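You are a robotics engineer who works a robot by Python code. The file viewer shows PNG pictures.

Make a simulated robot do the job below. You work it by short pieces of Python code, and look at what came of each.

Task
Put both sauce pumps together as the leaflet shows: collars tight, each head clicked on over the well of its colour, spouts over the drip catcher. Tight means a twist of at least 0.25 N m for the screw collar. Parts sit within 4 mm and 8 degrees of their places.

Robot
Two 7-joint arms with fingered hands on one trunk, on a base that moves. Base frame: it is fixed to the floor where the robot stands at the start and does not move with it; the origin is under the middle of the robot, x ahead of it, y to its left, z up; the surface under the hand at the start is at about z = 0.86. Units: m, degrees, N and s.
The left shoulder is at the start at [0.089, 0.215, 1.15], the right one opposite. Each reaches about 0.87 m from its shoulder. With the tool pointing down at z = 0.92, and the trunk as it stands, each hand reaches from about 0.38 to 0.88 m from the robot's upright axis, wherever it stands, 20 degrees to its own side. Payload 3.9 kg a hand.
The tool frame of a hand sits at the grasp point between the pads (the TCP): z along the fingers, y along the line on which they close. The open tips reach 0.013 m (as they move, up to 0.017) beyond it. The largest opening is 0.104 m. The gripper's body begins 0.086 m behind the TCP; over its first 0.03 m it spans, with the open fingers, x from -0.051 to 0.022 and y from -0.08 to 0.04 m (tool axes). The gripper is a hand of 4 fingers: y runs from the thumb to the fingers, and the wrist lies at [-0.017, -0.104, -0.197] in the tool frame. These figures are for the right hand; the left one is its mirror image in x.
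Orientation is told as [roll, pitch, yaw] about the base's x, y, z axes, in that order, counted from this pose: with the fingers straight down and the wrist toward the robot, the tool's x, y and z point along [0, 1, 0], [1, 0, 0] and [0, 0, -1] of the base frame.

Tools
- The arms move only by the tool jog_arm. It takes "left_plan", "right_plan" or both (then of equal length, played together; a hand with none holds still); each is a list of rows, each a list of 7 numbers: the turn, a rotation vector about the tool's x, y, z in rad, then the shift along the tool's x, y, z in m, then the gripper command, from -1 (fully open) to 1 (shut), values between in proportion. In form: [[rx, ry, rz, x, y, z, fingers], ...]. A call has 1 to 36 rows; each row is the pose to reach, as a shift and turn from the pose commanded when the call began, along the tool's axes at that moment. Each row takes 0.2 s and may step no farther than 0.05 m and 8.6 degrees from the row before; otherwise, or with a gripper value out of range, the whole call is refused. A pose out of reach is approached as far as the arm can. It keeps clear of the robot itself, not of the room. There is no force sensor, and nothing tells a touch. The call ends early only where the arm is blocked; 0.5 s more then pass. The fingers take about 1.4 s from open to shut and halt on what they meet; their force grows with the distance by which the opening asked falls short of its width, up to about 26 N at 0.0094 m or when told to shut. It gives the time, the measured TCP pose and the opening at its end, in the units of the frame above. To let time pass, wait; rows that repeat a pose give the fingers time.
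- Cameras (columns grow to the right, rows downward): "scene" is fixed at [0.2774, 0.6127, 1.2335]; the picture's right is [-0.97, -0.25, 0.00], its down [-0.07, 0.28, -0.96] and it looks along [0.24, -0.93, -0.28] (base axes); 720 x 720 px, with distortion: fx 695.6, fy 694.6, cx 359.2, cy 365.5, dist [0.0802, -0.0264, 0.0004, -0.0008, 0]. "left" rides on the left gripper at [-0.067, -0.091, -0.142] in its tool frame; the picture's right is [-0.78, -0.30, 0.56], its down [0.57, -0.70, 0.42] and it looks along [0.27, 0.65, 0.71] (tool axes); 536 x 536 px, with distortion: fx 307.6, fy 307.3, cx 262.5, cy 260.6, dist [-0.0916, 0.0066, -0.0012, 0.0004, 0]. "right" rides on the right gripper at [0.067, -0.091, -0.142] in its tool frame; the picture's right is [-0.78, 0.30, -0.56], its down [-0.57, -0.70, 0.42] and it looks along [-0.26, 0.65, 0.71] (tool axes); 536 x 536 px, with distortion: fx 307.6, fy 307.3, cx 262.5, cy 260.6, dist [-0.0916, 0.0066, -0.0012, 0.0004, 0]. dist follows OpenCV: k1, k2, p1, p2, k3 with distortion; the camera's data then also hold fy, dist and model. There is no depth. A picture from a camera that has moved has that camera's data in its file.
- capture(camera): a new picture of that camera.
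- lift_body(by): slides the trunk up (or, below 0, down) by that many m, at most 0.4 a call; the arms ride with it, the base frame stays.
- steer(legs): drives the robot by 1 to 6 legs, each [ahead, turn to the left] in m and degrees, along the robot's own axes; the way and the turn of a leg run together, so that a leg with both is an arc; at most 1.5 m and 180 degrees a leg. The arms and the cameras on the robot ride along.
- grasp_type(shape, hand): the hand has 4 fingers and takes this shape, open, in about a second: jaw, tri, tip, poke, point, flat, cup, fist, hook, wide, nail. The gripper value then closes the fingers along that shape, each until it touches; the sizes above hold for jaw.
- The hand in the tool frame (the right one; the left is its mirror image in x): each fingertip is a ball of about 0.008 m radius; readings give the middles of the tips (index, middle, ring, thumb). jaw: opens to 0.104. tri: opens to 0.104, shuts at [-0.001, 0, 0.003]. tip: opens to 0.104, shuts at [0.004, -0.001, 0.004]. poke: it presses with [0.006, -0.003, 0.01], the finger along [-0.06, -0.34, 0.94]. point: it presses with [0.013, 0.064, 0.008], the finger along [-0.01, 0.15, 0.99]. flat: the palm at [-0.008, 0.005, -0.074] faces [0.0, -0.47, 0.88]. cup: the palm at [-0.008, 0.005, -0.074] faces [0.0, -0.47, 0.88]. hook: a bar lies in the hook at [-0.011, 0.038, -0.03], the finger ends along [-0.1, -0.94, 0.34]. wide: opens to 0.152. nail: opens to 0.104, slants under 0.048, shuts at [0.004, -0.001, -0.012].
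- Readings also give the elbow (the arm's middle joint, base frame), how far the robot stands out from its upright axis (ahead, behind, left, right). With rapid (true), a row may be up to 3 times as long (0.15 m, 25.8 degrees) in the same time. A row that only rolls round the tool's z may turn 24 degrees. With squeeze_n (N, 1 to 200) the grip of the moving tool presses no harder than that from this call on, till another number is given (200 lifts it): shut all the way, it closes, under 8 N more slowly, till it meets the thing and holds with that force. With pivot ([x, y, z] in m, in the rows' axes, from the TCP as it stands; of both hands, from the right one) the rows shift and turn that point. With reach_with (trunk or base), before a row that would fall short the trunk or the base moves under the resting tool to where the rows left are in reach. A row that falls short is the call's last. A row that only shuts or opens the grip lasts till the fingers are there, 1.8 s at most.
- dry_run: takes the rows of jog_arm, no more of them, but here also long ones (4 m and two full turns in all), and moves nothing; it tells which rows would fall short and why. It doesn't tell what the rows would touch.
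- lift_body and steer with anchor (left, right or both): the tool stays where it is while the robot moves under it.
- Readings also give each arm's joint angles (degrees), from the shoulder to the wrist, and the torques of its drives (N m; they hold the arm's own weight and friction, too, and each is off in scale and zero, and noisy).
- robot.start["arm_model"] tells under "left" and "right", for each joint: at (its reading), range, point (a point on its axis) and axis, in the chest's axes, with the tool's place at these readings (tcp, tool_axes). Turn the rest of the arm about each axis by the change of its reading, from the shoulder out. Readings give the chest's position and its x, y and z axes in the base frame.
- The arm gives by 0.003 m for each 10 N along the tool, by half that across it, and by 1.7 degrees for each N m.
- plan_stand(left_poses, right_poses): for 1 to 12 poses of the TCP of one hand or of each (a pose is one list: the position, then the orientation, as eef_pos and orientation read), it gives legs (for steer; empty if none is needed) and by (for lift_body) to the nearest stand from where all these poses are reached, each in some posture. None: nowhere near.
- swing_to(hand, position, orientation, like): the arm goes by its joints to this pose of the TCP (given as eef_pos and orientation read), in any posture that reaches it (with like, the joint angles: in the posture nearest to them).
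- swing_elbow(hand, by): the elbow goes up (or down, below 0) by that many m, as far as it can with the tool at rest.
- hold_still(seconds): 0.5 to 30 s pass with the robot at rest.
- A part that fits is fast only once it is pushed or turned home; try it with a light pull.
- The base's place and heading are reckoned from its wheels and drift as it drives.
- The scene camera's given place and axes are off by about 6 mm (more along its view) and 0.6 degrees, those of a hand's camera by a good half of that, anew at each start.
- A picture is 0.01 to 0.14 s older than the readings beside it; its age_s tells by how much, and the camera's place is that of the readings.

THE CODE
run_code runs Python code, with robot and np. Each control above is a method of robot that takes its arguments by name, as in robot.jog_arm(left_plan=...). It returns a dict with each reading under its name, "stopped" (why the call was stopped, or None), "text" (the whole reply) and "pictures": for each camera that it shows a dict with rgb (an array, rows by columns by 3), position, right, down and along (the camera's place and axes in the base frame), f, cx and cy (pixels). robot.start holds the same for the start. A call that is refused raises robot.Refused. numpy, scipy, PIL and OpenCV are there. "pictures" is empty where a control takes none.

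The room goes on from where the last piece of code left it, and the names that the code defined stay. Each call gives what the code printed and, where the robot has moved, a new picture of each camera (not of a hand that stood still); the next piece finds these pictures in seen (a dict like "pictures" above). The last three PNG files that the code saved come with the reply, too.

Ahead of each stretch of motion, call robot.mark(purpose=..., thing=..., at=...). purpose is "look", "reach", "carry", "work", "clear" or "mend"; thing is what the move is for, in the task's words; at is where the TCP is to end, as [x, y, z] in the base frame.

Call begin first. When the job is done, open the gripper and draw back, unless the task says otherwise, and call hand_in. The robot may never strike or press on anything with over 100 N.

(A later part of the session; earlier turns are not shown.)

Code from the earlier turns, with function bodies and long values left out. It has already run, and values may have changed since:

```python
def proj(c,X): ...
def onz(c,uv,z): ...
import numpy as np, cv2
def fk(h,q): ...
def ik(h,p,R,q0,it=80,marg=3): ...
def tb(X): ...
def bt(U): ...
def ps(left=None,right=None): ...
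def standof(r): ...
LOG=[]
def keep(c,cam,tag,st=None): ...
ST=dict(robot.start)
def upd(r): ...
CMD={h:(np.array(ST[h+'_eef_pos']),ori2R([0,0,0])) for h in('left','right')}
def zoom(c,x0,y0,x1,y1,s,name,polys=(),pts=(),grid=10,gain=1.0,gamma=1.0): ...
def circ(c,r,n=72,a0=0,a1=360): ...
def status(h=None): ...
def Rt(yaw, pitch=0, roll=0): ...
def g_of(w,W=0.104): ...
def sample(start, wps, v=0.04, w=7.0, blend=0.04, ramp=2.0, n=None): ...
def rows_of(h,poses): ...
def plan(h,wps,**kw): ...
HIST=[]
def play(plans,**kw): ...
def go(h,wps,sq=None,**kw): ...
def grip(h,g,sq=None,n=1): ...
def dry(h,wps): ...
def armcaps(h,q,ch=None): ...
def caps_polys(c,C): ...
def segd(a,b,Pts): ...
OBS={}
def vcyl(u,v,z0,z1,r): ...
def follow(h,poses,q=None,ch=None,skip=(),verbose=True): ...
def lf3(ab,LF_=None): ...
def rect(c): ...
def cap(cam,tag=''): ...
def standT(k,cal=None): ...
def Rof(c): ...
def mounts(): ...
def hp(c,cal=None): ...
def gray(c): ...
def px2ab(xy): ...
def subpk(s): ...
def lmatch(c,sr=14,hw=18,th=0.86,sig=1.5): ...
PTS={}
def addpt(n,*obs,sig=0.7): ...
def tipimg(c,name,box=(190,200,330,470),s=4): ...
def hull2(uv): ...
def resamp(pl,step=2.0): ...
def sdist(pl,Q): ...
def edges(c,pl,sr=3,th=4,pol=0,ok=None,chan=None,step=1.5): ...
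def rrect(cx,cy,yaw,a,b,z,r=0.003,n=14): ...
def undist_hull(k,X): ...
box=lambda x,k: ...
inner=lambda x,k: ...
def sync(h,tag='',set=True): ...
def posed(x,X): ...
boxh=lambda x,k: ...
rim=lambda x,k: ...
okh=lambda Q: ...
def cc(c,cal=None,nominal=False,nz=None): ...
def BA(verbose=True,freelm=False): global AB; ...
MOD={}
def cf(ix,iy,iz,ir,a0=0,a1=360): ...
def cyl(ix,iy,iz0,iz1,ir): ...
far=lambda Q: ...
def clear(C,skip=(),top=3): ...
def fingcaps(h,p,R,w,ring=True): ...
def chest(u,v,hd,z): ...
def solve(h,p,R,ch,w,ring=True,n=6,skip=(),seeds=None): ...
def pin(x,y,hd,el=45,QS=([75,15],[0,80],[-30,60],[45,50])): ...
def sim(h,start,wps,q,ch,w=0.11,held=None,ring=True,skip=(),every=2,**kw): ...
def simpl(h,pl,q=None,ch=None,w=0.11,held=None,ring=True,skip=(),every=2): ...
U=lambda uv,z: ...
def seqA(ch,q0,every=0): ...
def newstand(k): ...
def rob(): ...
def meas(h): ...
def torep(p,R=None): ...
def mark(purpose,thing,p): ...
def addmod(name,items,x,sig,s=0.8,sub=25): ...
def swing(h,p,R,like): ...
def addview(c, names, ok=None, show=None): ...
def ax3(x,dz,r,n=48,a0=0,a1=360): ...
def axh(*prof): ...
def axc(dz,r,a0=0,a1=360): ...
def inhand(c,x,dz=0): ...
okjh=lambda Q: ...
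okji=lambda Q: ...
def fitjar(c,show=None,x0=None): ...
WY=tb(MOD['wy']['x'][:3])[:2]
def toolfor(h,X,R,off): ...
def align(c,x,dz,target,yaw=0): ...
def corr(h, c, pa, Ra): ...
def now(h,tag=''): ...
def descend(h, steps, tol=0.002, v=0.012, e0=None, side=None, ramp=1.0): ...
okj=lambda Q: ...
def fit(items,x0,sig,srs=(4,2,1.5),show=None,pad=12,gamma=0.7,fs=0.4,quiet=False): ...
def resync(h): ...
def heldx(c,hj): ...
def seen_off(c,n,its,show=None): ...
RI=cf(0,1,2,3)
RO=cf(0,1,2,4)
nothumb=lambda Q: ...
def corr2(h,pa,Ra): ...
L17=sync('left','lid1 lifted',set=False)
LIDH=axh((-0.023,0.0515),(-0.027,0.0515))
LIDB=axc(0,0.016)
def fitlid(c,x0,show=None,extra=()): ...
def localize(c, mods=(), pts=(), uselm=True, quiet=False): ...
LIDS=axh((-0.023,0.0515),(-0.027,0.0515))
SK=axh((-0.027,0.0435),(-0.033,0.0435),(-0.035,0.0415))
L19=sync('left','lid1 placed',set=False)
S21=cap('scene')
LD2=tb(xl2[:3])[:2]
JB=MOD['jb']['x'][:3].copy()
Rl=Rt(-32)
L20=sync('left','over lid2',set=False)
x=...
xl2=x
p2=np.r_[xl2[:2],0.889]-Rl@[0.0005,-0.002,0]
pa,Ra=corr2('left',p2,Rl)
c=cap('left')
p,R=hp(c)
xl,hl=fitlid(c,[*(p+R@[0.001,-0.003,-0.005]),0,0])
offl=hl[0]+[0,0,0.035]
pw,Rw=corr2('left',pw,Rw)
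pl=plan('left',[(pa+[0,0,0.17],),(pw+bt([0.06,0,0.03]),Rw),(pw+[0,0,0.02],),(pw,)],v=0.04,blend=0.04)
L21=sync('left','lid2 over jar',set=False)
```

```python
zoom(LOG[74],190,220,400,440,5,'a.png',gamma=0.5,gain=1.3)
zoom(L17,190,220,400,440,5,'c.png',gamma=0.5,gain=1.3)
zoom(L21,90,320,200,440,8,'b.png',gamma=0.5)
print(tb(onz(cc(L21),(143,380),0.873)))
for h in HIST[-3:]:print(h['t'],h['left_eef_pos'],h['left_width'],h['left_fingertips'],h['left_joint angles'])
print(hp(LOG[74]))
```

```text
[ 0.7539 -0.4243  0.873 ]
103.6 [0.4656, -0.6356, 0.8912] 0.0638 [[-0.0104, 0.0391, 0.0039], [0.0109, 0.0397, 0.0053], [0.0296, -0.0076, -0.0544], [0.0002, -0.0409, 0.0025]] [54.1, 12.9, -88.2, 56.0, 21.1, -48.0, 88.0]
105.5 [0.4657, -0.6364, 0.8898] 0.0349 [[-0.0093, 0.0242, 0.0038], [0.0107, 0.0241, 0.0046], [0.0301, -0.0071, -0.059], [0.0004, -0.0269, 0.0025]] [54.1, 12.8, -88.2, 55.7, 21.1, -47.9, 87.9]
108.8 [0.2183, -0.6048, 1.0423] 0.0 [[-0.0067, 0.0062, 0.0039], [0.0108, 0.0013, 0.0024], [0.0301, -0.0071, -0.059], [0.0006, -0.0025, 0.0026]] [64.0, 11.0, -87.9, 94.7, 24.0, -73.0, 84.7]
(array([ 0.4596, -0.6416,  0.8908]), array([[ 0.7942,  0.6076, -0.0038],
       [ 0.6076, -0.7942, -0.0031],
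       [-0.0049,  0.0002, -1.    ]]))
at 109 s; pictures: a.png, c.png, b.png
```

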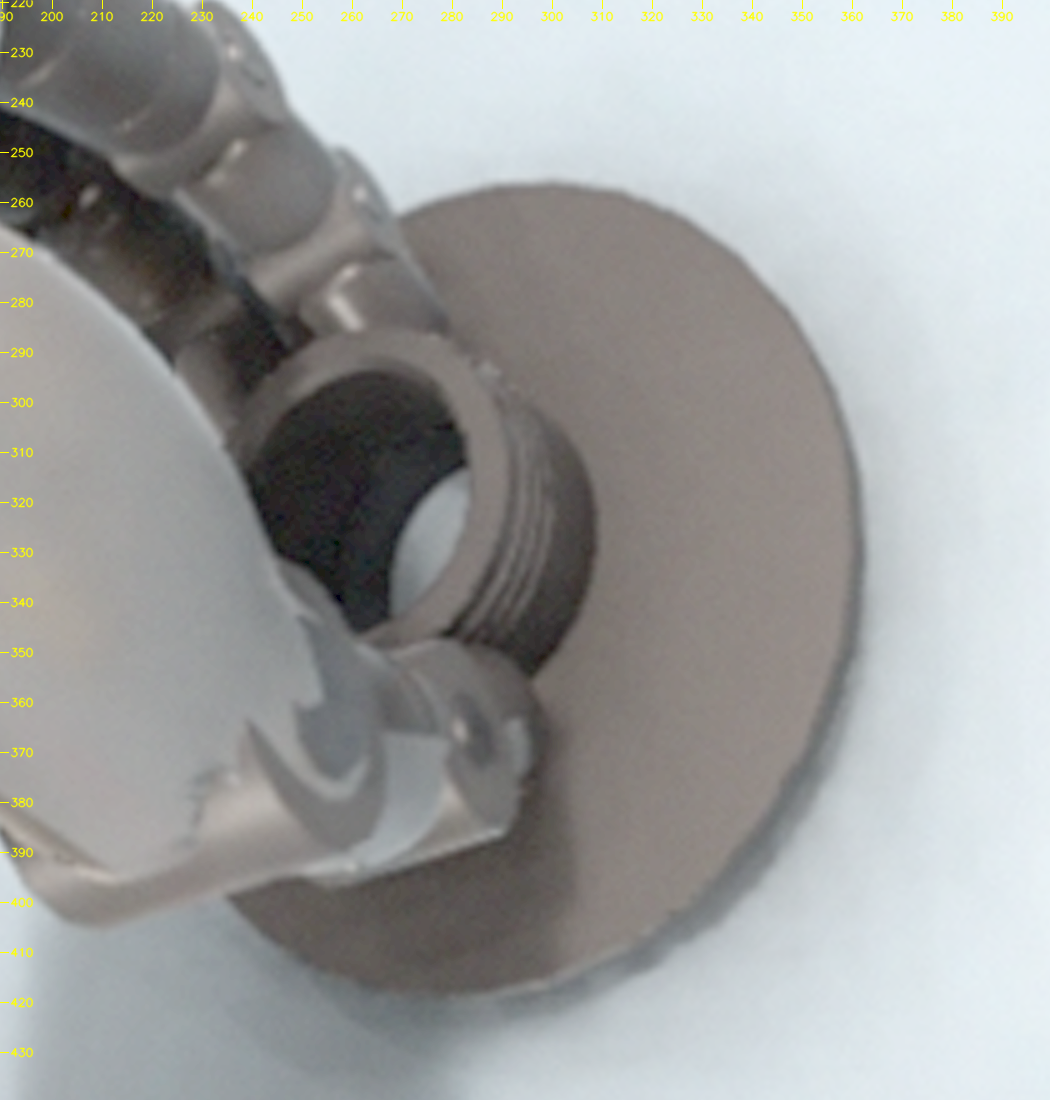

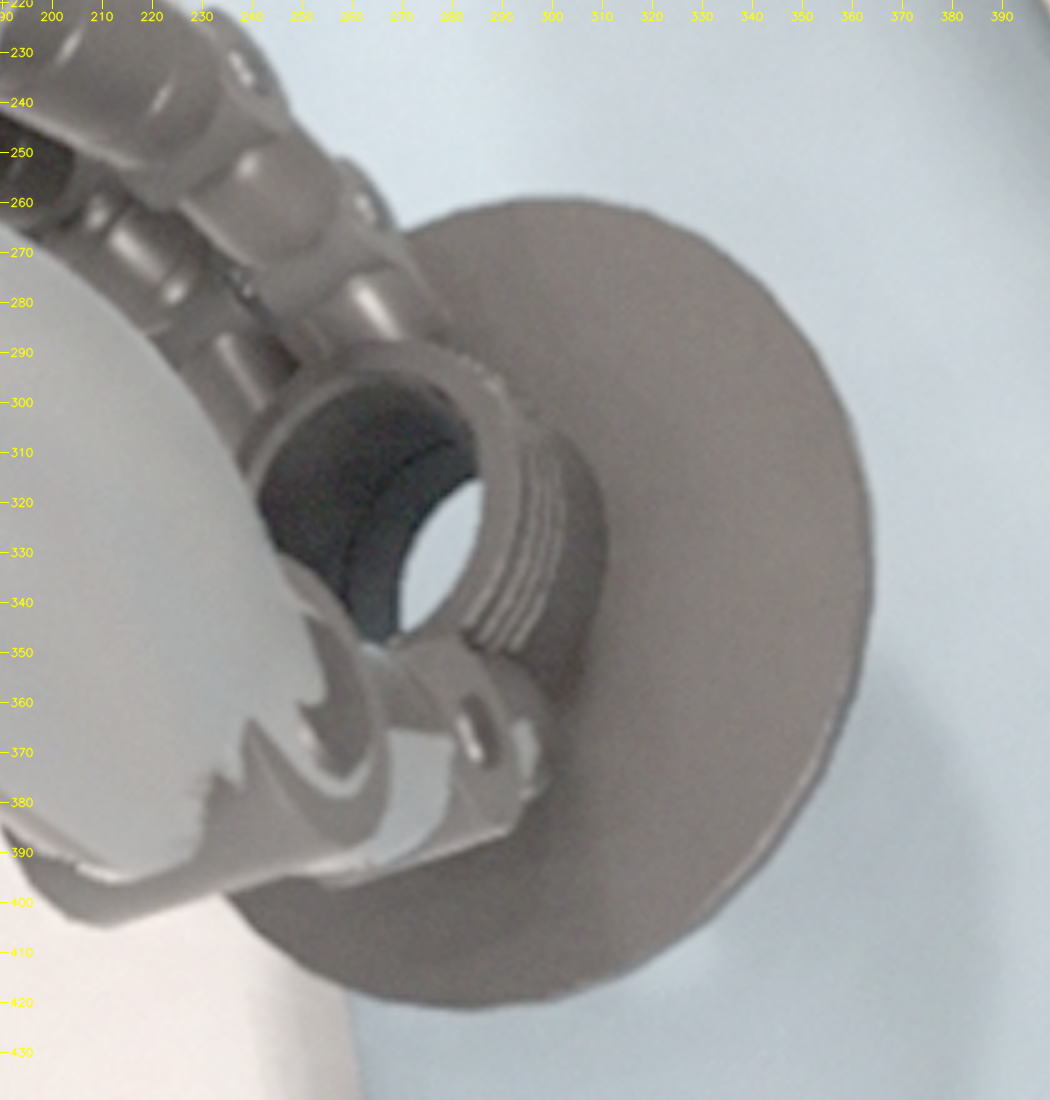

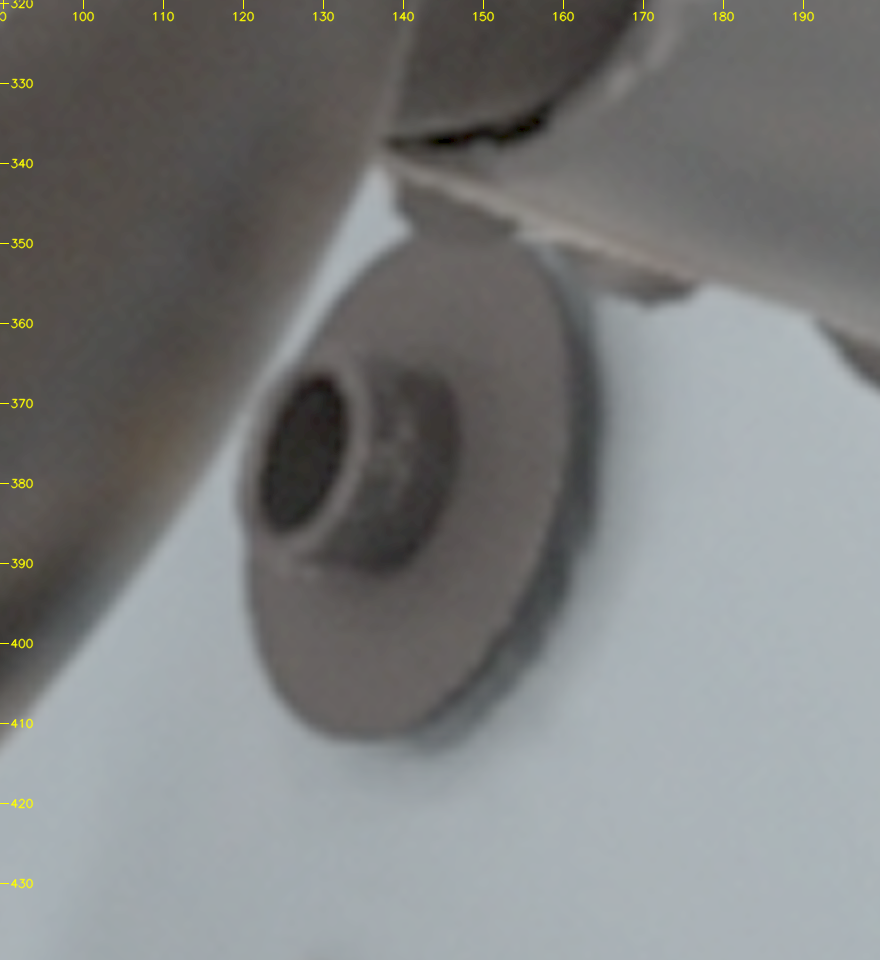

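```python
xl2=fit([(L21,axc(-0.023,0.0515),dict(ok=lambda Q:(Q[:,1]>392)|((Q[:,0]>150)&(Q[:,1]>356)))),(L21,LIDB,dict(pol=-1,th=1.5))],[*U([0.76,-0.424],0.896),0,0],[.01,.01,.001,0,0],srs=(5,3,1.5),show='a.png');LD2=tb(xl2[:3])[:2];print(LD2)
b0=tb(rob()[0]);print(b0)
for hd in(20,27):
  ch2=chest(b0[0],b0[1],hd,1.403);q=np.array(ST['right_joint angles']);p,R,_,_=fk('right',q);st0=(ch2[0]+ch2[1]@p,ch2[1]@R);print('start',tb(st0[0]))
  for yaw in(25,40):
    p2=U(LD2,0.888);Rl=Rt(yaw)
    q1,st=sim('right',st0,[(p2+bt([-0.05,-0.03,0.15]),Rl),(p2+[0,0,0.06],),(p2,)],q,ch2,w=0.066,ring=False,every=0)
    sim('right',st,[(p2+bt([0,-0.03,0.17]),),(JB+bt([0.06,0,0.07]),Rt(0)),(JB+[0,0,0.05],),(JB+[0,0,0.025],)],q1,ch2,w=0.04,ring=False,skip=('jarB',),every=0)
```

```text
fit [ 0.5644 -0.666   0.8978  0.      0.    ] sd [0.9 0.3 0.6] [(76, 59, 0.21, -0.07), (76, 31, 0.15, 0.08)]
[ 0.7626 -0.4249]
[ 0.1307 -0.0803  1.4031]
start [ 0.486  -0.5134  1.082 ]
worst (0.052, 'fore', 'leaflet', 12) emax 0.0002 q [ -5.  37.   9.  78.  54. -48. -28.]
worst (0.055, 'fore', 'leaflet', 0) emax 0.0218 q [-63.  -3.  40. 141.  57. -58. -27.]
worst (0.062, 'thumbtip', 'jarB', 1) emax 0.0001 q [ -1.  41.   9.  72.  69. -54. -50.]
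worst (0.065, 'fing', 'lidY', 15) emax 0.0218 q [-63.  -3.  40. 141.  57. -58. -27.]
start [ 0.5362 -0.4669  1.082 ]
worst (0.052, 'fore', 'leaflet', 10) emax 0.0001 q [-13.  36.  18.  81.  57. -48. -30.]
worst (0.055, 'fore', 'leaflet', 0) emax 0.0154 q [-63. -14.  48. 141.  60. -62. -33.]
worst (0.074, 'fore', 'leaflet', 9) emax 0.0001 q [-10.  41.  18.  74.  71. -54. -51.]
worst (0.065, 'fing', 'lidY', 15) emax 0.0154 q [-63. -14.  48. 141.  60. -62. -33.]
at 109 s; pictures: a.png
```

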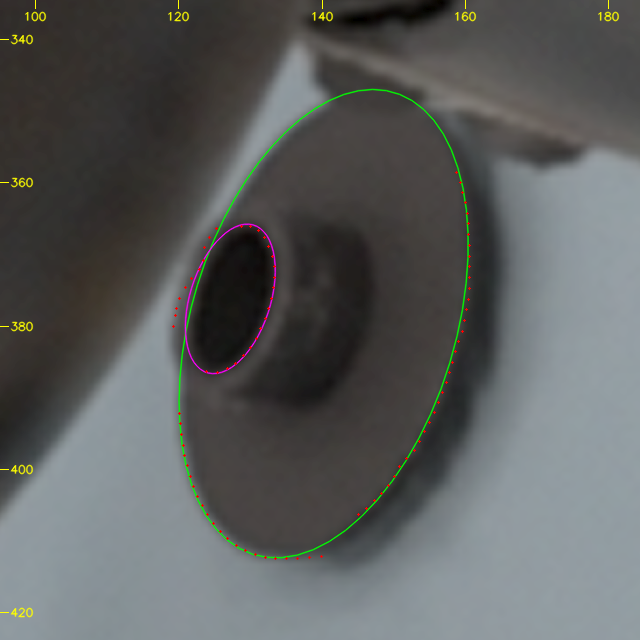

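```python
ch2=chest(b0[0],b0[1],20,1.403);q=np.array(ST['right_joint angles']);p,R,_,_=fk('right',q);st0=(ch2[0]+ch2[1]@p,ch2[1]@R)
for yaw in(30,45):
    p2=U(LD2,0.888);Rl=Rt(30)
    q1,st=sim('right',st0,[(p2+bt([-0.05,-0.03,0.15]),Rl),(p2+[0,0,0.06],),(p2,)],q,ch2,w=0.066,ring=False,every=0)
    sim('right',st,[(p2+bt([0,-0.03,0.17]),),(JB+bt([0.06,0,0.06]),Rt(yaw)),(JB+[0,0,0.05],),(JB+[0,0,0.025],)],q1,ch2,w=0.04,ring=False,skip=('jarB',),every=0)
print('stand B')
for stB in[(-0.095,-0.162,-22,1.403),(-0.12,-0.171,-15,1.403),(-0.08,-0.157,-30,1.403)]:
    chB=chest(*stB);q=np.array([20,40,-30,120,0,-80,40.]);print(stB)
    seq=[('tube1',0.371,0.172,1.06,0),('tube1',0.371,0.172,1.0,0),('up',0.371,0.172,1.08,0),('mid',0.42,-0.1,1.2,-20),('Y hi',0.41,-0.352,1.2,-35),('Y',0.41,-0.352,1.03,-35),('B hi',0.41,-0.487,1.2,-45),('B',0.41,-0.487,1.03,-45),('mid',0.42,-0.1,1.15,-20),('ball',0.312,0.173,0.9,0),('ring',0.315,-0.08,0.9,-10),('head',0.37,-0.23,0.93,-10),('collarR',0.508,-0.229,0.88,-10),('collarL',0.48,0.14,0.88,0)]
    last=None
    for n,u,v,z,yaw in seq:
        tgt=(bt([u,v,z]),Rt(yaw))
        for p,R,_ in ([(*tgt,0)] if last is None else sample((*last,0),[(*tgt,0)])):q,e=ik('left',chB[1].T@(p-chB[0]),chB[1].T@R,q)
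        last=tgt;print('  ',n,np.round(q),round(e,4))
```

```text
worst (0.06, 'fore', 'leaflet', 11) emax 0.0002 q [ -4.  38.   9.  76.  60. -50. -36.]
worst (0.051, 'fing', 'lidY', 15) emax 0.0001 q [-62.   7.  46. 136.  78. -69. -54.]
worst (0.06, 'fore', 'leaflet', 11) emax 0.0002 q [ -4.  38.   9.  76.  60. -50. -36.]
worst (0.047, 'fing', 'lidY', 15) emax 0.0001 q [-62.  15.  47. 132.  87. -74. -66.]
stand B
(-0.095, -0.162, -22, 1.403)
   tube1 [-51.  37.  22. 137.  31. -56.  27.] 0.0
   tube1 [-48.  34.  15. 129.  24. -49.  26.] 0.0002
   up [-52.  38.  25. 139.  33. -58.  28.] 0.0002
   mid [-63. 115.  50. 141.  52. -50.  79.] 0.0119
   Y hi [-63. 144.  60. 131.  52. -38.  92.] 0.073
   Y [-63. 144.  39. 133.  20. -30. 114.] 0.162
   B hi [-63. 144.  62. 129.  48. -28.  89.] 0.1781
   B [-63. 144.  47. 133.  30. -26. 101.] 0.2598
   mid [-53. 120.  28. 141.  35. -44.  94.] 0.0002
   ball [-49.  84. -25. 108. -44. -26. 136.] 0.0
   ring [-11.  60. -56. 120. -21. -58.  93.] 0.0
   head [ 11.  38. -60. 110. -10. -74.  83.] 0.0002
   collarR [ 24.  33. -57.  82.   1. -56.  77.] 0.0
   collarL [-14.  71. -37.  93.   1. -26.  88.] 0.0001
(-0.12, -0.171, -15, 1.403)
   tube1 [-38.  48.  14. 131.  32. -58.  31.] 0.0
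   tube1 [-36.  45.   7. 123.  25. -51.  30.] 0.0002
   up [-39.  50.  17. 133.  34. -60.  32.] 0.0001
   mid [ 17.  59. -21. 138.  39. -86.  50.] 0.0
   Y hi [ 52.  29. -51. 112.  33. -88.  53.] 0.0002
   Y [ 40.  27. -63.  99.  18. -68.  56.] 0.0001
   B hi [ 66.  11. -56.  85.  36. -78.  46.] 0.0
   B [ 55.   7. -67.  72.  26. -59.  49.] 0.0002
   mid [ 17.  68. -32. 136.  36. -73.  57.] 0.0
   ball [-41.  60. -15. 110.  -4. -27.  70.] 0.0
   ring [-16.  41. -41. 115. -16. -54.  64.] 0.0002
   head [  6.  21. -49. 101. -14. -69.  63.] 0.0002
   collarR [ 24.  16. -45.  68.  -3. -52.  59.] 0.0
   collarL [ -5.  53. -26.  88.  18. -34.  50.] 0.0002
(-0.08, -0.157, -30, 1.403)
   tube1 [-59.  21.  30. 141.  33. -56.  18.] 0.0001
   tube1 [-55.  18.  23. 133.  27. -49.  15.] 0.0002
   up [-63.  28.  32. 141.  37. -53.  23.] 0.0088
   mid [-63. 105.  50. 141.  60. -55.  71.] 0.0471
   Y hi [-63. 144.  59. 131.  54. -46.  96.] 0.03
   Y [-63. 144.  33. 130.  17. -29. 122.] 0.1218
   B hi [-63. 144.  60. 128.  51. -32.  91.] 0.1314
   B [-63. 144.  45. 133.  29. -32. 107.] 0.2163
   mid [-63. 108.  34. 141.  36. -47.  86.] 0.0341
   ball [-63.  24.   7. 118.   8. -25.  34.] 0.0002
   ring [-48.   2. -17. 122. -25. -43.  32.] 0.0002
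   head [-26. -11. -23. 109. -38. -58.  36.] 0.0002
   collarR [ -0.  -5.  -6.  85. -25. -53.  34.] 0.0
   collarL [-28.  19.  16. 101.  17. -44.  15.] 0.0002
at 109 s; pictures: none, as the robot has not moved
```

```python
resync('left');ch=rob()
pk=ch[0]+ch[1]@[0.44,0.12,0];pk[2]=1.22;print(tb(pk))
mark('mend','dropped lid',U(LD2,0.888))
cp,cR=CMD['left']
pl=plan('left',[(cp+bt([0.02,0.01,0.09]),None,g_of(0.03)),(pk,Rt(-45),g_of(0.06))],v=0.045,blend=0.04)
simpl('left',pl,w=0.06,ring=False,every=0,skip=('jarB',))
play({'left':pl})
r=upd(robot.steer(legs=[[0,51.0]]));print(r['stopped'],r['robot x, y, heading'])
newstand('st2')
L22=sync('left','stand A2');R11=sync('right','stand A2');S23=cap('scene');print(lmatch(L22,sr=20),lmatch(R11,sr=20))
```

```text
[ 0.5691 -0.206   1.22  ]
worst (0.052, 'elbow', 'pist1', 10) emax 0.006 q [   9.  -20.  -20.  137.  -21. -112.   -8.]
stopped in leg 1: the robot was blocked (the scanner: something stands in the base's way); the commanded pose is now the measured one [0.0954, -0.1189, -12.6]
left #79 true [ 0.5494 -0.1049  1.2224] tb [0.5512 0.0951 1.2224] ori [ -0.02   0.15 -27.34] err [ 89.2 288.1   2.4] [ 0.1   0.12 38.26] w 0.0593
right #80 true [ 0.1536 -0.6772  1.081 ] tb [ 0.382  -0.5798  1.081 ] ori [ -0.13   0.15 -33.41] err [359.8 -81.3   0.2] [-0.11 -0.14 38.71] w 0.0514
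71 0
at 118 s; pictures: scene, right, left
```

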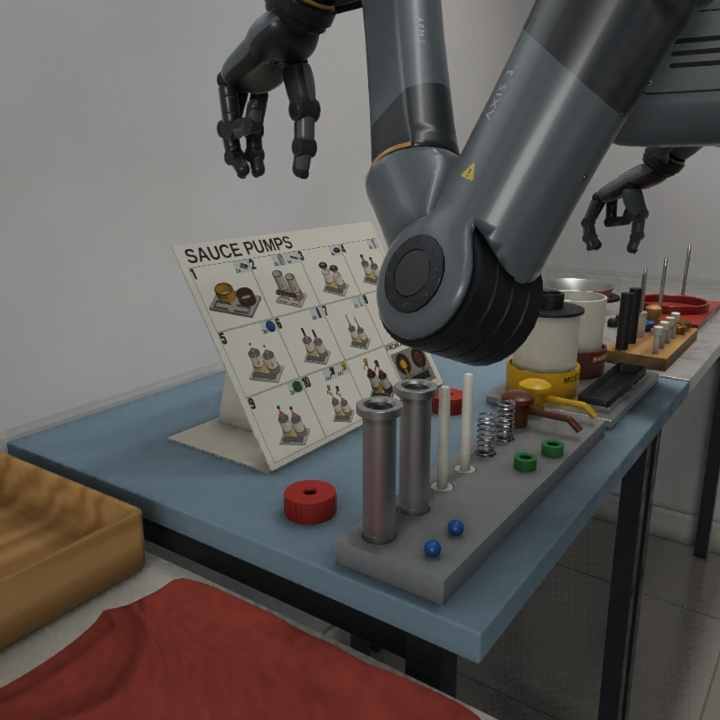

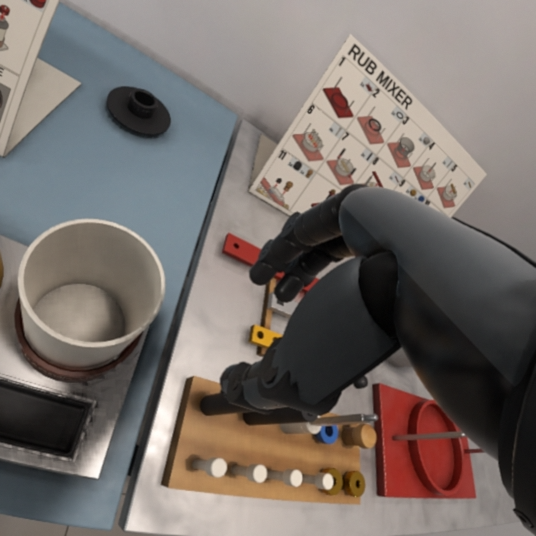

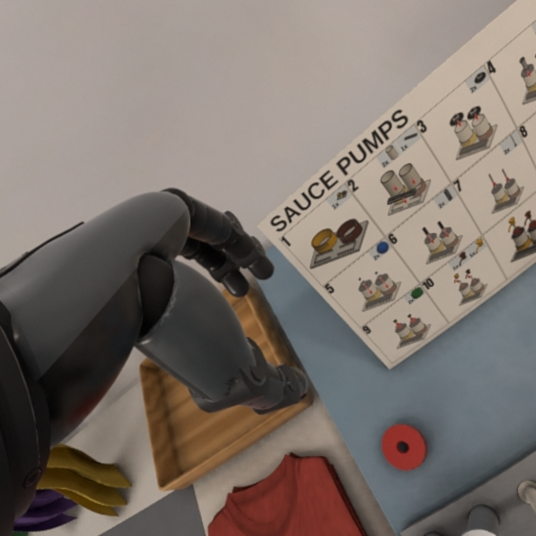

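```python
status()
BA(verbose=False)
its=[(R11,RI,{})];x=fit(its,MOD['jb']['x'],[.003,.003,0,0,0,0],srs=(4,2,1.5));addmod('jb',its,x,None)
its=[(R11,RO,dict(ok=lambda Q:(Q[:,1]<300)))];x=fit(its,x,[.001,.001,0,0,0,0],srs=(1.5,1.2),show='a.png');addmod('jb',its,x,None)
zoom(R11,60,430,140,510,8,'b.png',pts=[proj(cc(R11),PTS['baseFR']['X'])])
BA(verbose=False)
xl2=fit([(R11,axc(-0.023,0.0515),dict(ok=lambda Q:(Q[:,1]<100)&(Q[:,0]<138)|(Q[:,0]>158))),(R11,LIDB,dict(pol=-1,th=1.5)),(L21,axc(-0.023,0.0515),dict(ok=lambda Q:(Q[:,1]>392)|((Q[:,0]>150)&(Q[:,1]>356))))],xl2,[.01,.01,.001,0,0],srs=(5,3,1.5));LD2=tb(xl2[:3])[:2];print(LD2)
resync('right');JB=MOD['jb']['x'][:3].copy()
p2=U(LD2,0.888);Rl=Rt(30)
pl=plan('right',[(U([0.56,-0.52],1.09),Rt(12)),(p2+bt([-0.02,-0.01,0.14]),Rl,g_of(0.066)),(p2+[0,0,0.06],)],v=0.04)
q1,st=simpl('right',pl,w=0.066,ring=False,every=3)
q1,st=sim('right',st,[(p2,)],q1,rob(),w=0.066,ring=False,every=0)
sim('right',st,[(p2+bt([0,-0.02,0.17]),),(JB+bt([0.06,0,0.06]),Rt(30)),(JB+[0,0,0.05],),(JB+[0,0,0.025],)],q1,rob(),w=0.04,ring=False,skip=('jarB',),every=3);
```

```text
left p [ 0.5503 -0.106   1.2209] tb [0.5524 0.0944 1.2209] ori [0.0, 0.1, -26.8] w 0.0593 err mm [ 0.8 -1.1 -1.6] deg [ 0.01 -0.04  0.11]
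   q [15.1, 17.3, -24.4, 143.8, 11.8, -113.0, 26.9] elb [0.27  0.236 1.138] tq [10.41, 0.97, 3.68, 5.24, -0.92, 0.8, 0.21]
right p [ 0.1523 -0.6783  1.0816] tb [ 0.3813 -0.5813  1.0816] ori [-0.1, 0.0, -33.1] w 0.0514 err mm [-1.2 -1.1  0.6] deg [-0.05 -0.13 -0.12]
   q [-56.4, 13.0, 44.5, 140.8, 54.1, -63.8, -8.8] elb [-0.005 -0.372  1.242] tq [-4.4, 5.31, 5.36, 5.76, -0.88, 0.66, 0.03]
   t 118.3 stopped stopped in leg 1: the robot was blocked (the scanner: something stands in the base's way); the commanded pose is now the measured one chest [0.0949, -0.1195, 1.4039] [0.0954, -0.1189, -12.6]
scene [-1.6  1.5  5.5  3.3 -1.4 -5.4] +- [1.2 1.4 1.1 1.2 1.2 0.9]
left [-0.9  0.7 -2.   1.3 -2.4 -3.3] +- [0.8 0.9 0.9 1.1 1.  1. ]
right [ 0.9 -0.5  1.8 -0.7 -1.6 -1.6] +- [0.9 0.8 0.9 1.2 1.1 0.9]
st1 [-1.5 -1.9  0.1  0.1  0.3 -7.6] +- [1.6 1.4 0.4 0.8 0.8 1.3]
st2 [-0.4 -2.4 -0.1  0.4 -0.1  0.8] +- [1.2 1.5 0.4 0.9 0.8 1.9]
fit [ 0.2125 -0.6017  1.0052  0.0444  0.0479  0.874 ] sd [0.1 0.1] [(80, 263, 0.22, -0.22)]
fit [ 0.2125 -0.6019  1.0052  0.0444  0.0479  0.874 ] sd [0.1 0.1] [(80, 169, 0.11, 0.06)]
scene [-1.5  1.5  5.1  3.2 -1.2 -5.5] +- [1.2 1.3 1.1 1.1 1.2 0.9]
left [-0.9  0.5 -2.1  1.5 -2.3 -3. ] +- [0.8 0.9 0.9 1.1 1.  0.9]
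right [ 0.8 -0.6  1.7 -0.7 -1.6 -1.6] +- [0.9 0.8 0.8 1.2 1.  0.9]
st1 [-1.5 -1.8  0.1  0.1  0.5 -7.9] +- [1.6 1.4 0.4 0.8 0.8 1.3]
st2 [-0.2 -1.  -0.2  0.5 -0.  -0.6] +- [1.1 1.1 0.4 0.8 0.8 1.4]
fit [ 0.5658 -0.6645  0.8966  0.      0.    ] sd [0.8 0.2 0.6] [(80, 55, 0.17, -0.01), (80, 27, 0.19, 0.14), (76, 64, 0.39, 0.13)]
[ 0.7634 -0.4229]
   [ 0.396 -0.575  1.081] [-56.  14.  44. 141.  54. -64.  -9.] 0.0002 [-0.   -0.38  1.24] [(0.075, 'fing', 'jarB'), (0.079, 'thumbtip', 'jarB')]
   [ 0.5   -0.54   1.087] [-42.  30.  37. 134.  55. -68.  -8.] 0.0 [ 0.07 -0.45  1.22] [(0.073, 'thumbtip', 'jarB'), (0.109, 'fing', 'jarB')]
   [ 0.608 -0.497  1.074] [-24.  42.  23. 121.  56. -68. -10.] 0.0 [ 0.17 -0.5   1.21] [(0.121, 'thumbtip', 'jarB'), (0.136, 'thumb', 'jarB')]
   [ 0.711 -0.448  1.038] [ -3.  46.   6. 102.  57. -65. -17.] 0.0001 [ 0.28 -0.5   1.2 ] [(0.084, 'fing', 'leaflet'), (0.088, 'palm', 'leaflet')]
   [ 0.761 -0.424  0.958] [  9.  41.  -4.  82.  56. -56. -26.] 0.0 [ 0.33 -0.46  1.19] [(0.075, 'fore', 'leaflet'), (0.076, 'cross', 'leaflet')]
   [ 0.763 -0.423  0.948] [ 10.  40.  -5.  80.  56. -55. -27.] 0.0 [ 0.33 -0.46  1.19] [(0.069, 'fore', 'leaflet'), (0.07, 'cross', 'leaflet')]
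worst (0.069, 'fore', 'leaflet', 13) emax 0.0002 q [ 10.  40.  -5.  80.  56. -55. -27.]
worst (0.058, 'fore', 'leaflet', 2) emax 0.0002 q [ 13.  36.  -7.  69.  58. -49. -34.]
   [ 0.763 -0.424  0.898] [ 12.  37.  -7.  71.  58. -50. -33.] 0.0001 [ 0.34 -0.44  1.18] [(0.06, 'fore', 'leaflet'), (0.061, 'cross', 'leaflet')]
   [ 0.763 -0.437  1.006] [  9.  44.  -1.  87.  58. -61. -24.] 0.0 [ 0.33 -0.48  1.2 ] [(0.098, 'palm', 'leaflet'), (0.101, 'fing', 'leaflet')]
   [ 0.698 -0.453  1.06 ] [ -5.  48.   9. 106.  62. -67. -19.] 0.0 [ 0.27 -0.51  1.21] [(0.081, 'fing', 'leaflet'), (0.082, 'fing', 'leaflet')]
   [ 0.581 -0.471  1.062] [-29.  44.  23. 124.  66. -67. -23.] 0.0 [ 0.15 -0.51  1.22] [(0.121, 'fing', 'leaflet'), (0.122, 'fing', 'leaflet')]
   [ 0.463 -0.486  1.062] [-50.  33.  35. 136.  73. -66. -34.] 0.0001 [ 0.04 -0.46  1.25] [(0.084, 'fing', 'lidY'), (0.09, 'fing', 'jarY')]
   [ 0.41  -0.487  1.03 ] [-58.  25.  34. 137.  74. -63. -44.] 0.0 [ 0.   -0.43  1.27] [(0.052, 'fing', 'lidY'), (0.057, 'fing', 'jarY')]
worst (0.052, 'fing', 'lidY', 15) emax 0.0001 q [-58.  25.  34. 137.  74. -63. -44.]
at 118 s; pictures: a.png, b.png
```

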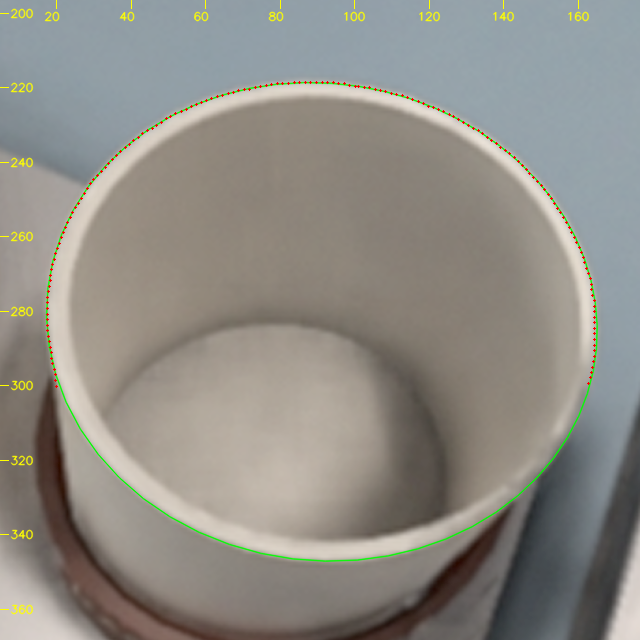

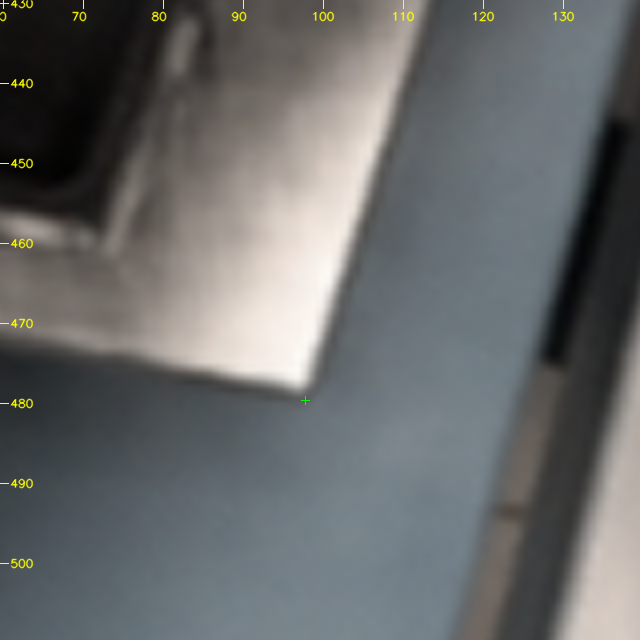

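```python
addpt('baseFR',(R11,(98.2,478.6)))
mark('mend','dropped lid',p2)
play({'right':pl});R12=sync('right','over lid2',set=False);status('right')
nothumbR=lambda Q:~((Q[:,0]>212)&(Q[:,1]>358))&~((Q[:,0]>255)&(Q[:,1]>330))
xl2=fit([(R12,LIDH,dict(ok=nothumbR,pol=1)),(R12,LIDB,dict(pol=-1,th=1.5))],xl2,[.003,.003,.001,0,0],srs=(4,2,1.2),show='a.png',gamma=0.45);print(tb(xl2[:3]))
```

```text
right #83 true [ 0.5662 -0.6658  0.9475] tb [ 0.7643 -0.424   0.9475] ori [0.14 0.24 9.4 ] err [ 0.5 -1.3 -0.5] [0.09 0.26 0.  ] w 0.0665
right p [ 0.565  -0.6668  0.9469] tb [ 0.7635 -0.4254  0.9469] ori [0.1, 0.2, 9.4] w 0.0665 err mm [-0.8 -2.4 -1.1] deg [ 0.1   0.21 -0.03]
   q [10.5, 37.4, -1.8, 79.6, 54.1, -57.5, -28.6] elb [ 0.336 -0.447  1.181] tq [12.17, 9.34, 4.97, 6.93, -0.73, 0.67, 0.03]
   t 121.5 stopped None chest [0.0935, -0.1193, 1.4034] [0.0954, -0.1189, -12.6]
fit [ 0.5664 -0.6651  0.897   0.      0.    ] sd [0.1 0.1 0.2] [(83, 194, 0.18, 0.03), (83, 75, 0.2, -0.09)]
[ 0.7642 -0.4233  0.897 ]
at 121 s; pictures: scene, right, a.png
```

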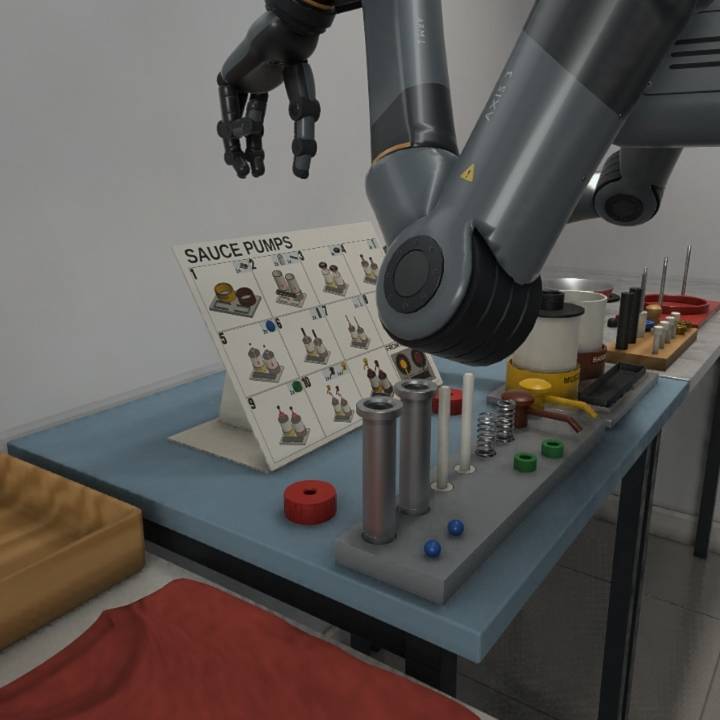

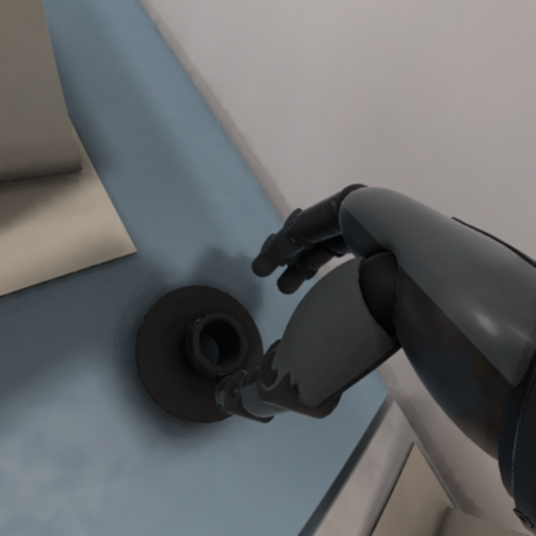

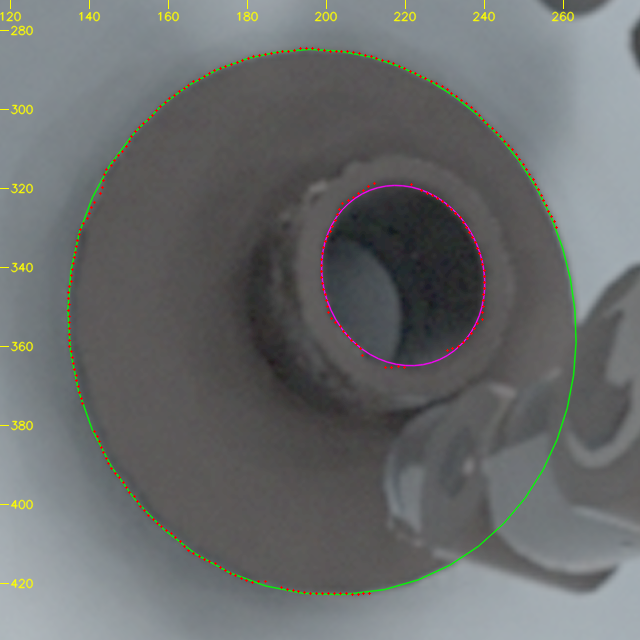

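```python
p2=np.r_[xl2[:2],0.8875]-Rl@[-0.0005,-0.002,0]
pa,Ra=corr2('right',p2,Rl)
go('right',[(pa+[0,0,0.03],Ra),(pa,Ra)],v=0.02,blend=0.01)
grip('right',1,sq=9);print(ST['right_width'],ST['right_fingertips'])
c0=sync('right','lid2 gripped',set=False)
go('right',[(pa+[0,0,0.03],)],v=0.015)
print(ST['right_width'],ST['right_fingertips'])
c=sync('right','lid2 lifted',set=False);p,R=hp(c)
for k in (c0,c):xl,hl=fitlid(k,[*(hp(k)[0]+R@[-0.001,-0.002,-0.009]),0,0],'a.png')
```

```text
0.0347 [[0.0094, 0.0212, 0.0051], [-0.0105, 0.0229, 0.0041], [-0.0294, -0.0073, -0.0538], [-0.0007, -0.0329, 0.0032]]
right #85 true [ 0.5682 -0.663   0.8878] tb [ 0.7651 -0.4207  0.8878] ori [-0.17 -0.26  9.3 ] err [-0.2 -0.4 -0.4] [-0.02 -0.04 -0.11] w 0.0347
0.0342 [[0.009, 0.021, 0.0041], [-0.0112, 0.0217, 0.0043], [-0.0302, -0.0055, -0.063], [0.0005, -0.0301, 0.0026]]
right #86 true [ 0.568  -0.6634  0.9176] tb [ 0.7651 -0.4211  0.9176] ori [-0.2  -0.19  9.29] err [-0.4 -0.8 -0.7] [-0.07  0.02 -0.12] w 0.0342
fit [ 0.5629 -0.6657  0.8958 -0.0071 -0.0142] sd [0.1 0.  0.1 2.5 4.4] [(85, 174, 0.22, 0.04), (85, 38, 0.22, 0.07)]
  in hand: top [-1.9 -5.6 -7.9] tilt deg (tool x,y) [-0.37  0.48] ref [-2.1 -5.3 27. ]
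fit [ 0.564  -0.6669  0.9259  0.0347 -0.0221] sd [0.1 0.1 0.1 3.1 5.5] [(86, 212, 0.21, 0.06), (86, 29, 0.24, -0.01)]
  in hand: top [-2.8 -4.5 -8.3] tilt deg (tool x,y) [1.96 1.37] ref [-1.6 -3.7 26.7]
at 126 s; pictures: scene, right, a.png
```

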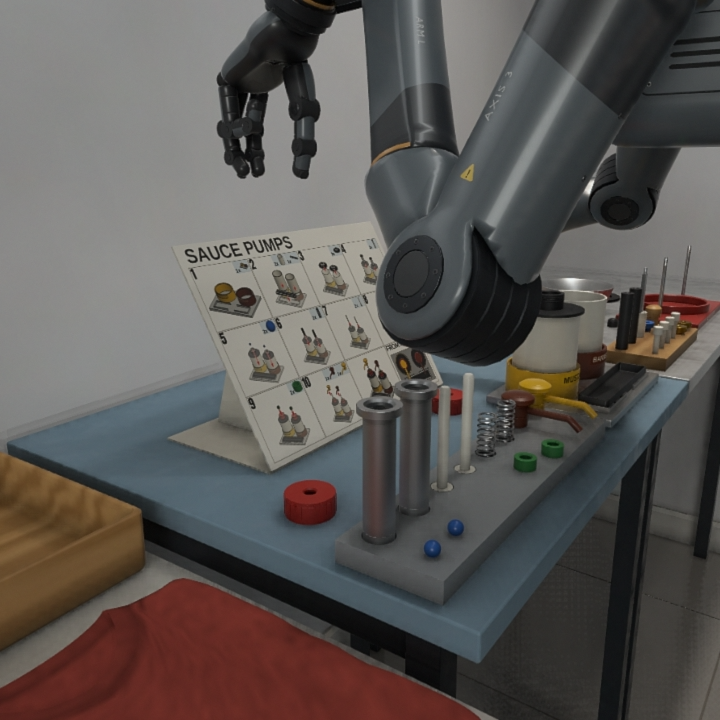

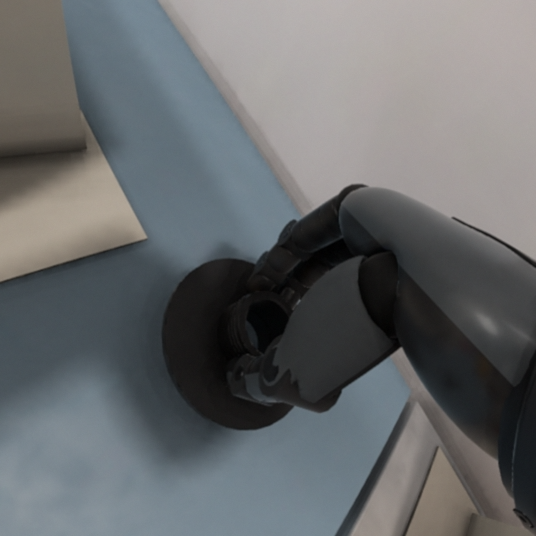

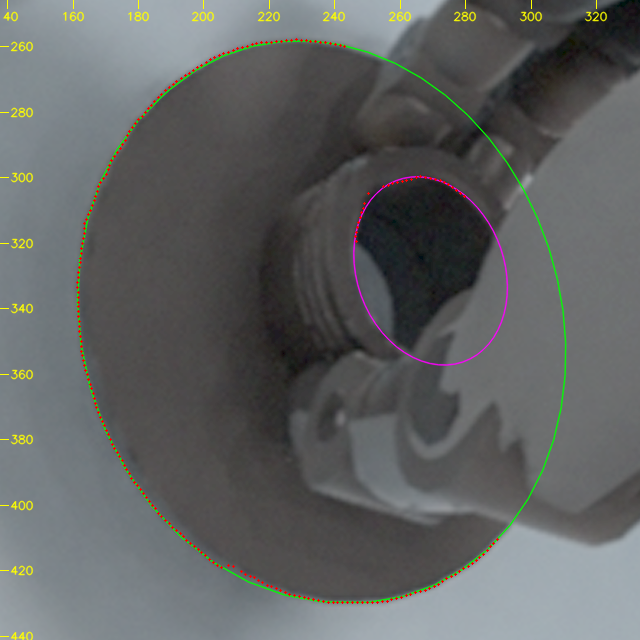

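```python
Rw=Rt(30);offl=hl[0]+[0,0,0.035];pw=toolfor('right',JB+[0,0,0.015],Rw,offl);pw,Rw=corr2('right',pw,Rw)
mark('carry','lid onto the brown jar',pw-[0,0,0.022])
pl=plan('right',[(pa+bt([-0.02,-0.02,0.175]),),(pw+bt([0.07,0,0.02]),Rw),(pw+[0,0,0.012],),(pw,)],v=0.04,blend=0.04)
simpl('right',pl,w=0.04,ring=False,skip=('wells',),every=0)
play({'right':pl});R13=sync('right','lid2 over jar',set=False);S24=cap('scene');print(ST['right_fingertips'])
```

```text
worst (0.032, 'fing', 'jarB', 14) emax 0.0001 q [-56.  22.  36. 140.  73. -68. -43.]
right #88 true [ 0.2157 -0.5947  1.0468] tb [ 0.4111 -0.4808  1.0468] ori [0.03 0.06 9.26] err [-0.3  1.1 -0.4] [-0.04  0.05 -0.27] w 0.0346
[[0.009, 0.021, 0.0041], [-0.0112, 0.0217, 0.0043], [-0.0302, -0.0045, -0.0636], [0.0005, -0.0301, 0.0026]]
at 130 s; pictures: scene, right
```

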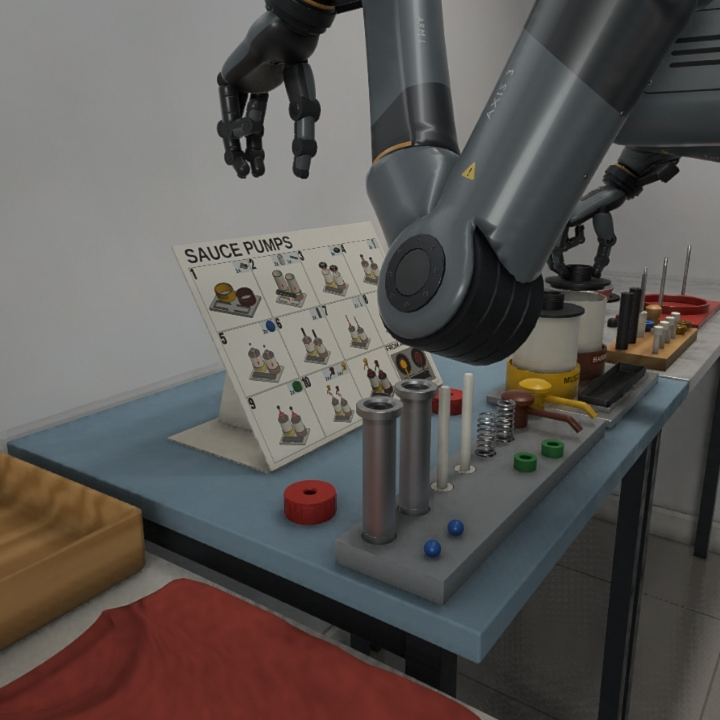

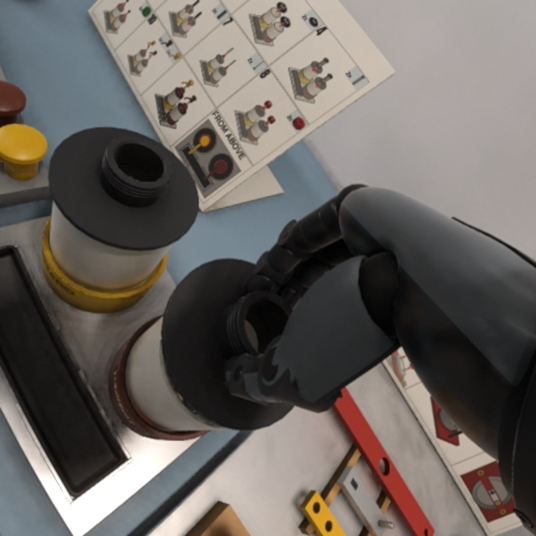

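```python
print(lmatch(R13),lmatch(L19))
its=[(L19,RI,{})];x=fit(its,MOD['jb']['x'],[.003,.003,0,0,0,0],srs=(3,1.5),quiet=True);addmod('jb',its,x,None)
# lid on yellow jar: x,y,z top, 0,0
its=[(L19,LIDH,dict(ok=lambda Q:nothumb(Q)&(Q[:,0]>272),pol=1)),(L19,LIDB,dict(pol=-1,th=1.5)),(R13,LIDH,dict(ok=lambda Q:(Q[:,0]>75)|(Q[:,1]>165),pol=1)),(R13,LIDB,dict(pol=-1,th=1.5)),(S21,LIDS,dict(pol=1,ok=lambda Q:(Q[:,1]>304)|(Q[:,0]<532)|(Q[:,0]>566)))]
x=fit(its,[*(MOD['jy']['x'][:3]+[0,0,0.027]),0,0],[.002,.002,.002,0,0],srs=(3,2,1.5),show='b.png',gamma=0.5);addmod('ly',its,x,[.01,.01,.01,1e-5,1e-5])
zoom(R13,40,500,120,536,8,'c.png',pts=[proj(cc(R13),PTS['baseFR']['X'])])
BA(verbose=False);print(R13['nz']*1e3,tb(MOD['ly']['x'][:3]))
JB=MOD['jb']['x'][:3].copy()
ex=[(S24,LIDS,dict(pol=1,ok=lambda Q:(Q[:,0]>603)|(Q[:,0]<552)&(Q[:,1]>277))),(S24,SK,dict(pol=1,ok=lambda Q:(Q[:,1]>286)&(Q[:,0]>556)))]
xl,hl=fitlid(R13,heldx(R13,hl),'a.png',extra=ex)
print(tb(ax3(xl,-0.035,0)[0]),tb(JB),np.degrees(tb([xl[3],xl[4],0])))
```

```text
54 17
fit [ 0.2572 -0.4733  1.031   0.      0.    ] sd [0.1 0.  0.1] [(69, 165, 0.84, 0.05), (69, 66, 0.64, -0.17), (88, 251, 0.25, 0.24), (88, 92, 0.31, 0.25), (70, 77, 0.21, 0.2)]
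scene [-1.6  1.2  5.4  3.6 -1.2 -5. ] +- [1.1 1.3 1.  1.1 1.1 0.8]
left [-0.9  0.2 -1.8  2.  -2.7 -2.8] +- [0.7 0.7 0.8 1.  1.  0.9]
right [ 0.7 -0.7  1.9 -0.8 -1.9 -1.5] +- [0.7 0.7 0.7 1.  1.  0.8]
st1 [-1.4 -1.6  0.3 -0.1  0.8 -8.1] +- [1.3 1.2 0.4 0.8 0.8 1.2]
st2 [ 0.4 -1.3 -0.3  0.1 -0.4 -0.7] +- [0.9 0.9 0.4 0.7 0.7 1.1]
[ 0.0567  0.0079  0.0596 -0.4581 -1.2165 -0.4398] [ 0.4076 -0.3522  1.0312]
fit [ 0.2123 -0.5977  1.0546  0.0369 -0.0082] sd [0.1 0.  0.1 2.3 2.4] [(88, 185, 0.3, 0.24), (88, 30, 0.11, 0.04), (89, 20, 0.12, 0.05), (89, 34, 0.19, -0.1)]
  in hand: top [-2.5 -4.  -7.5] tilt deg (tool x,y) [2.05 0.77] ref [-1.3 -3.5 27.5]
[ 0.4088 -0.4835  1.0196] [ 0.4102 -0.4872  1.005 ] [2.1428 0.3064 0.    ]
at 130 s; pictures: b.png, c.png, a.png
```

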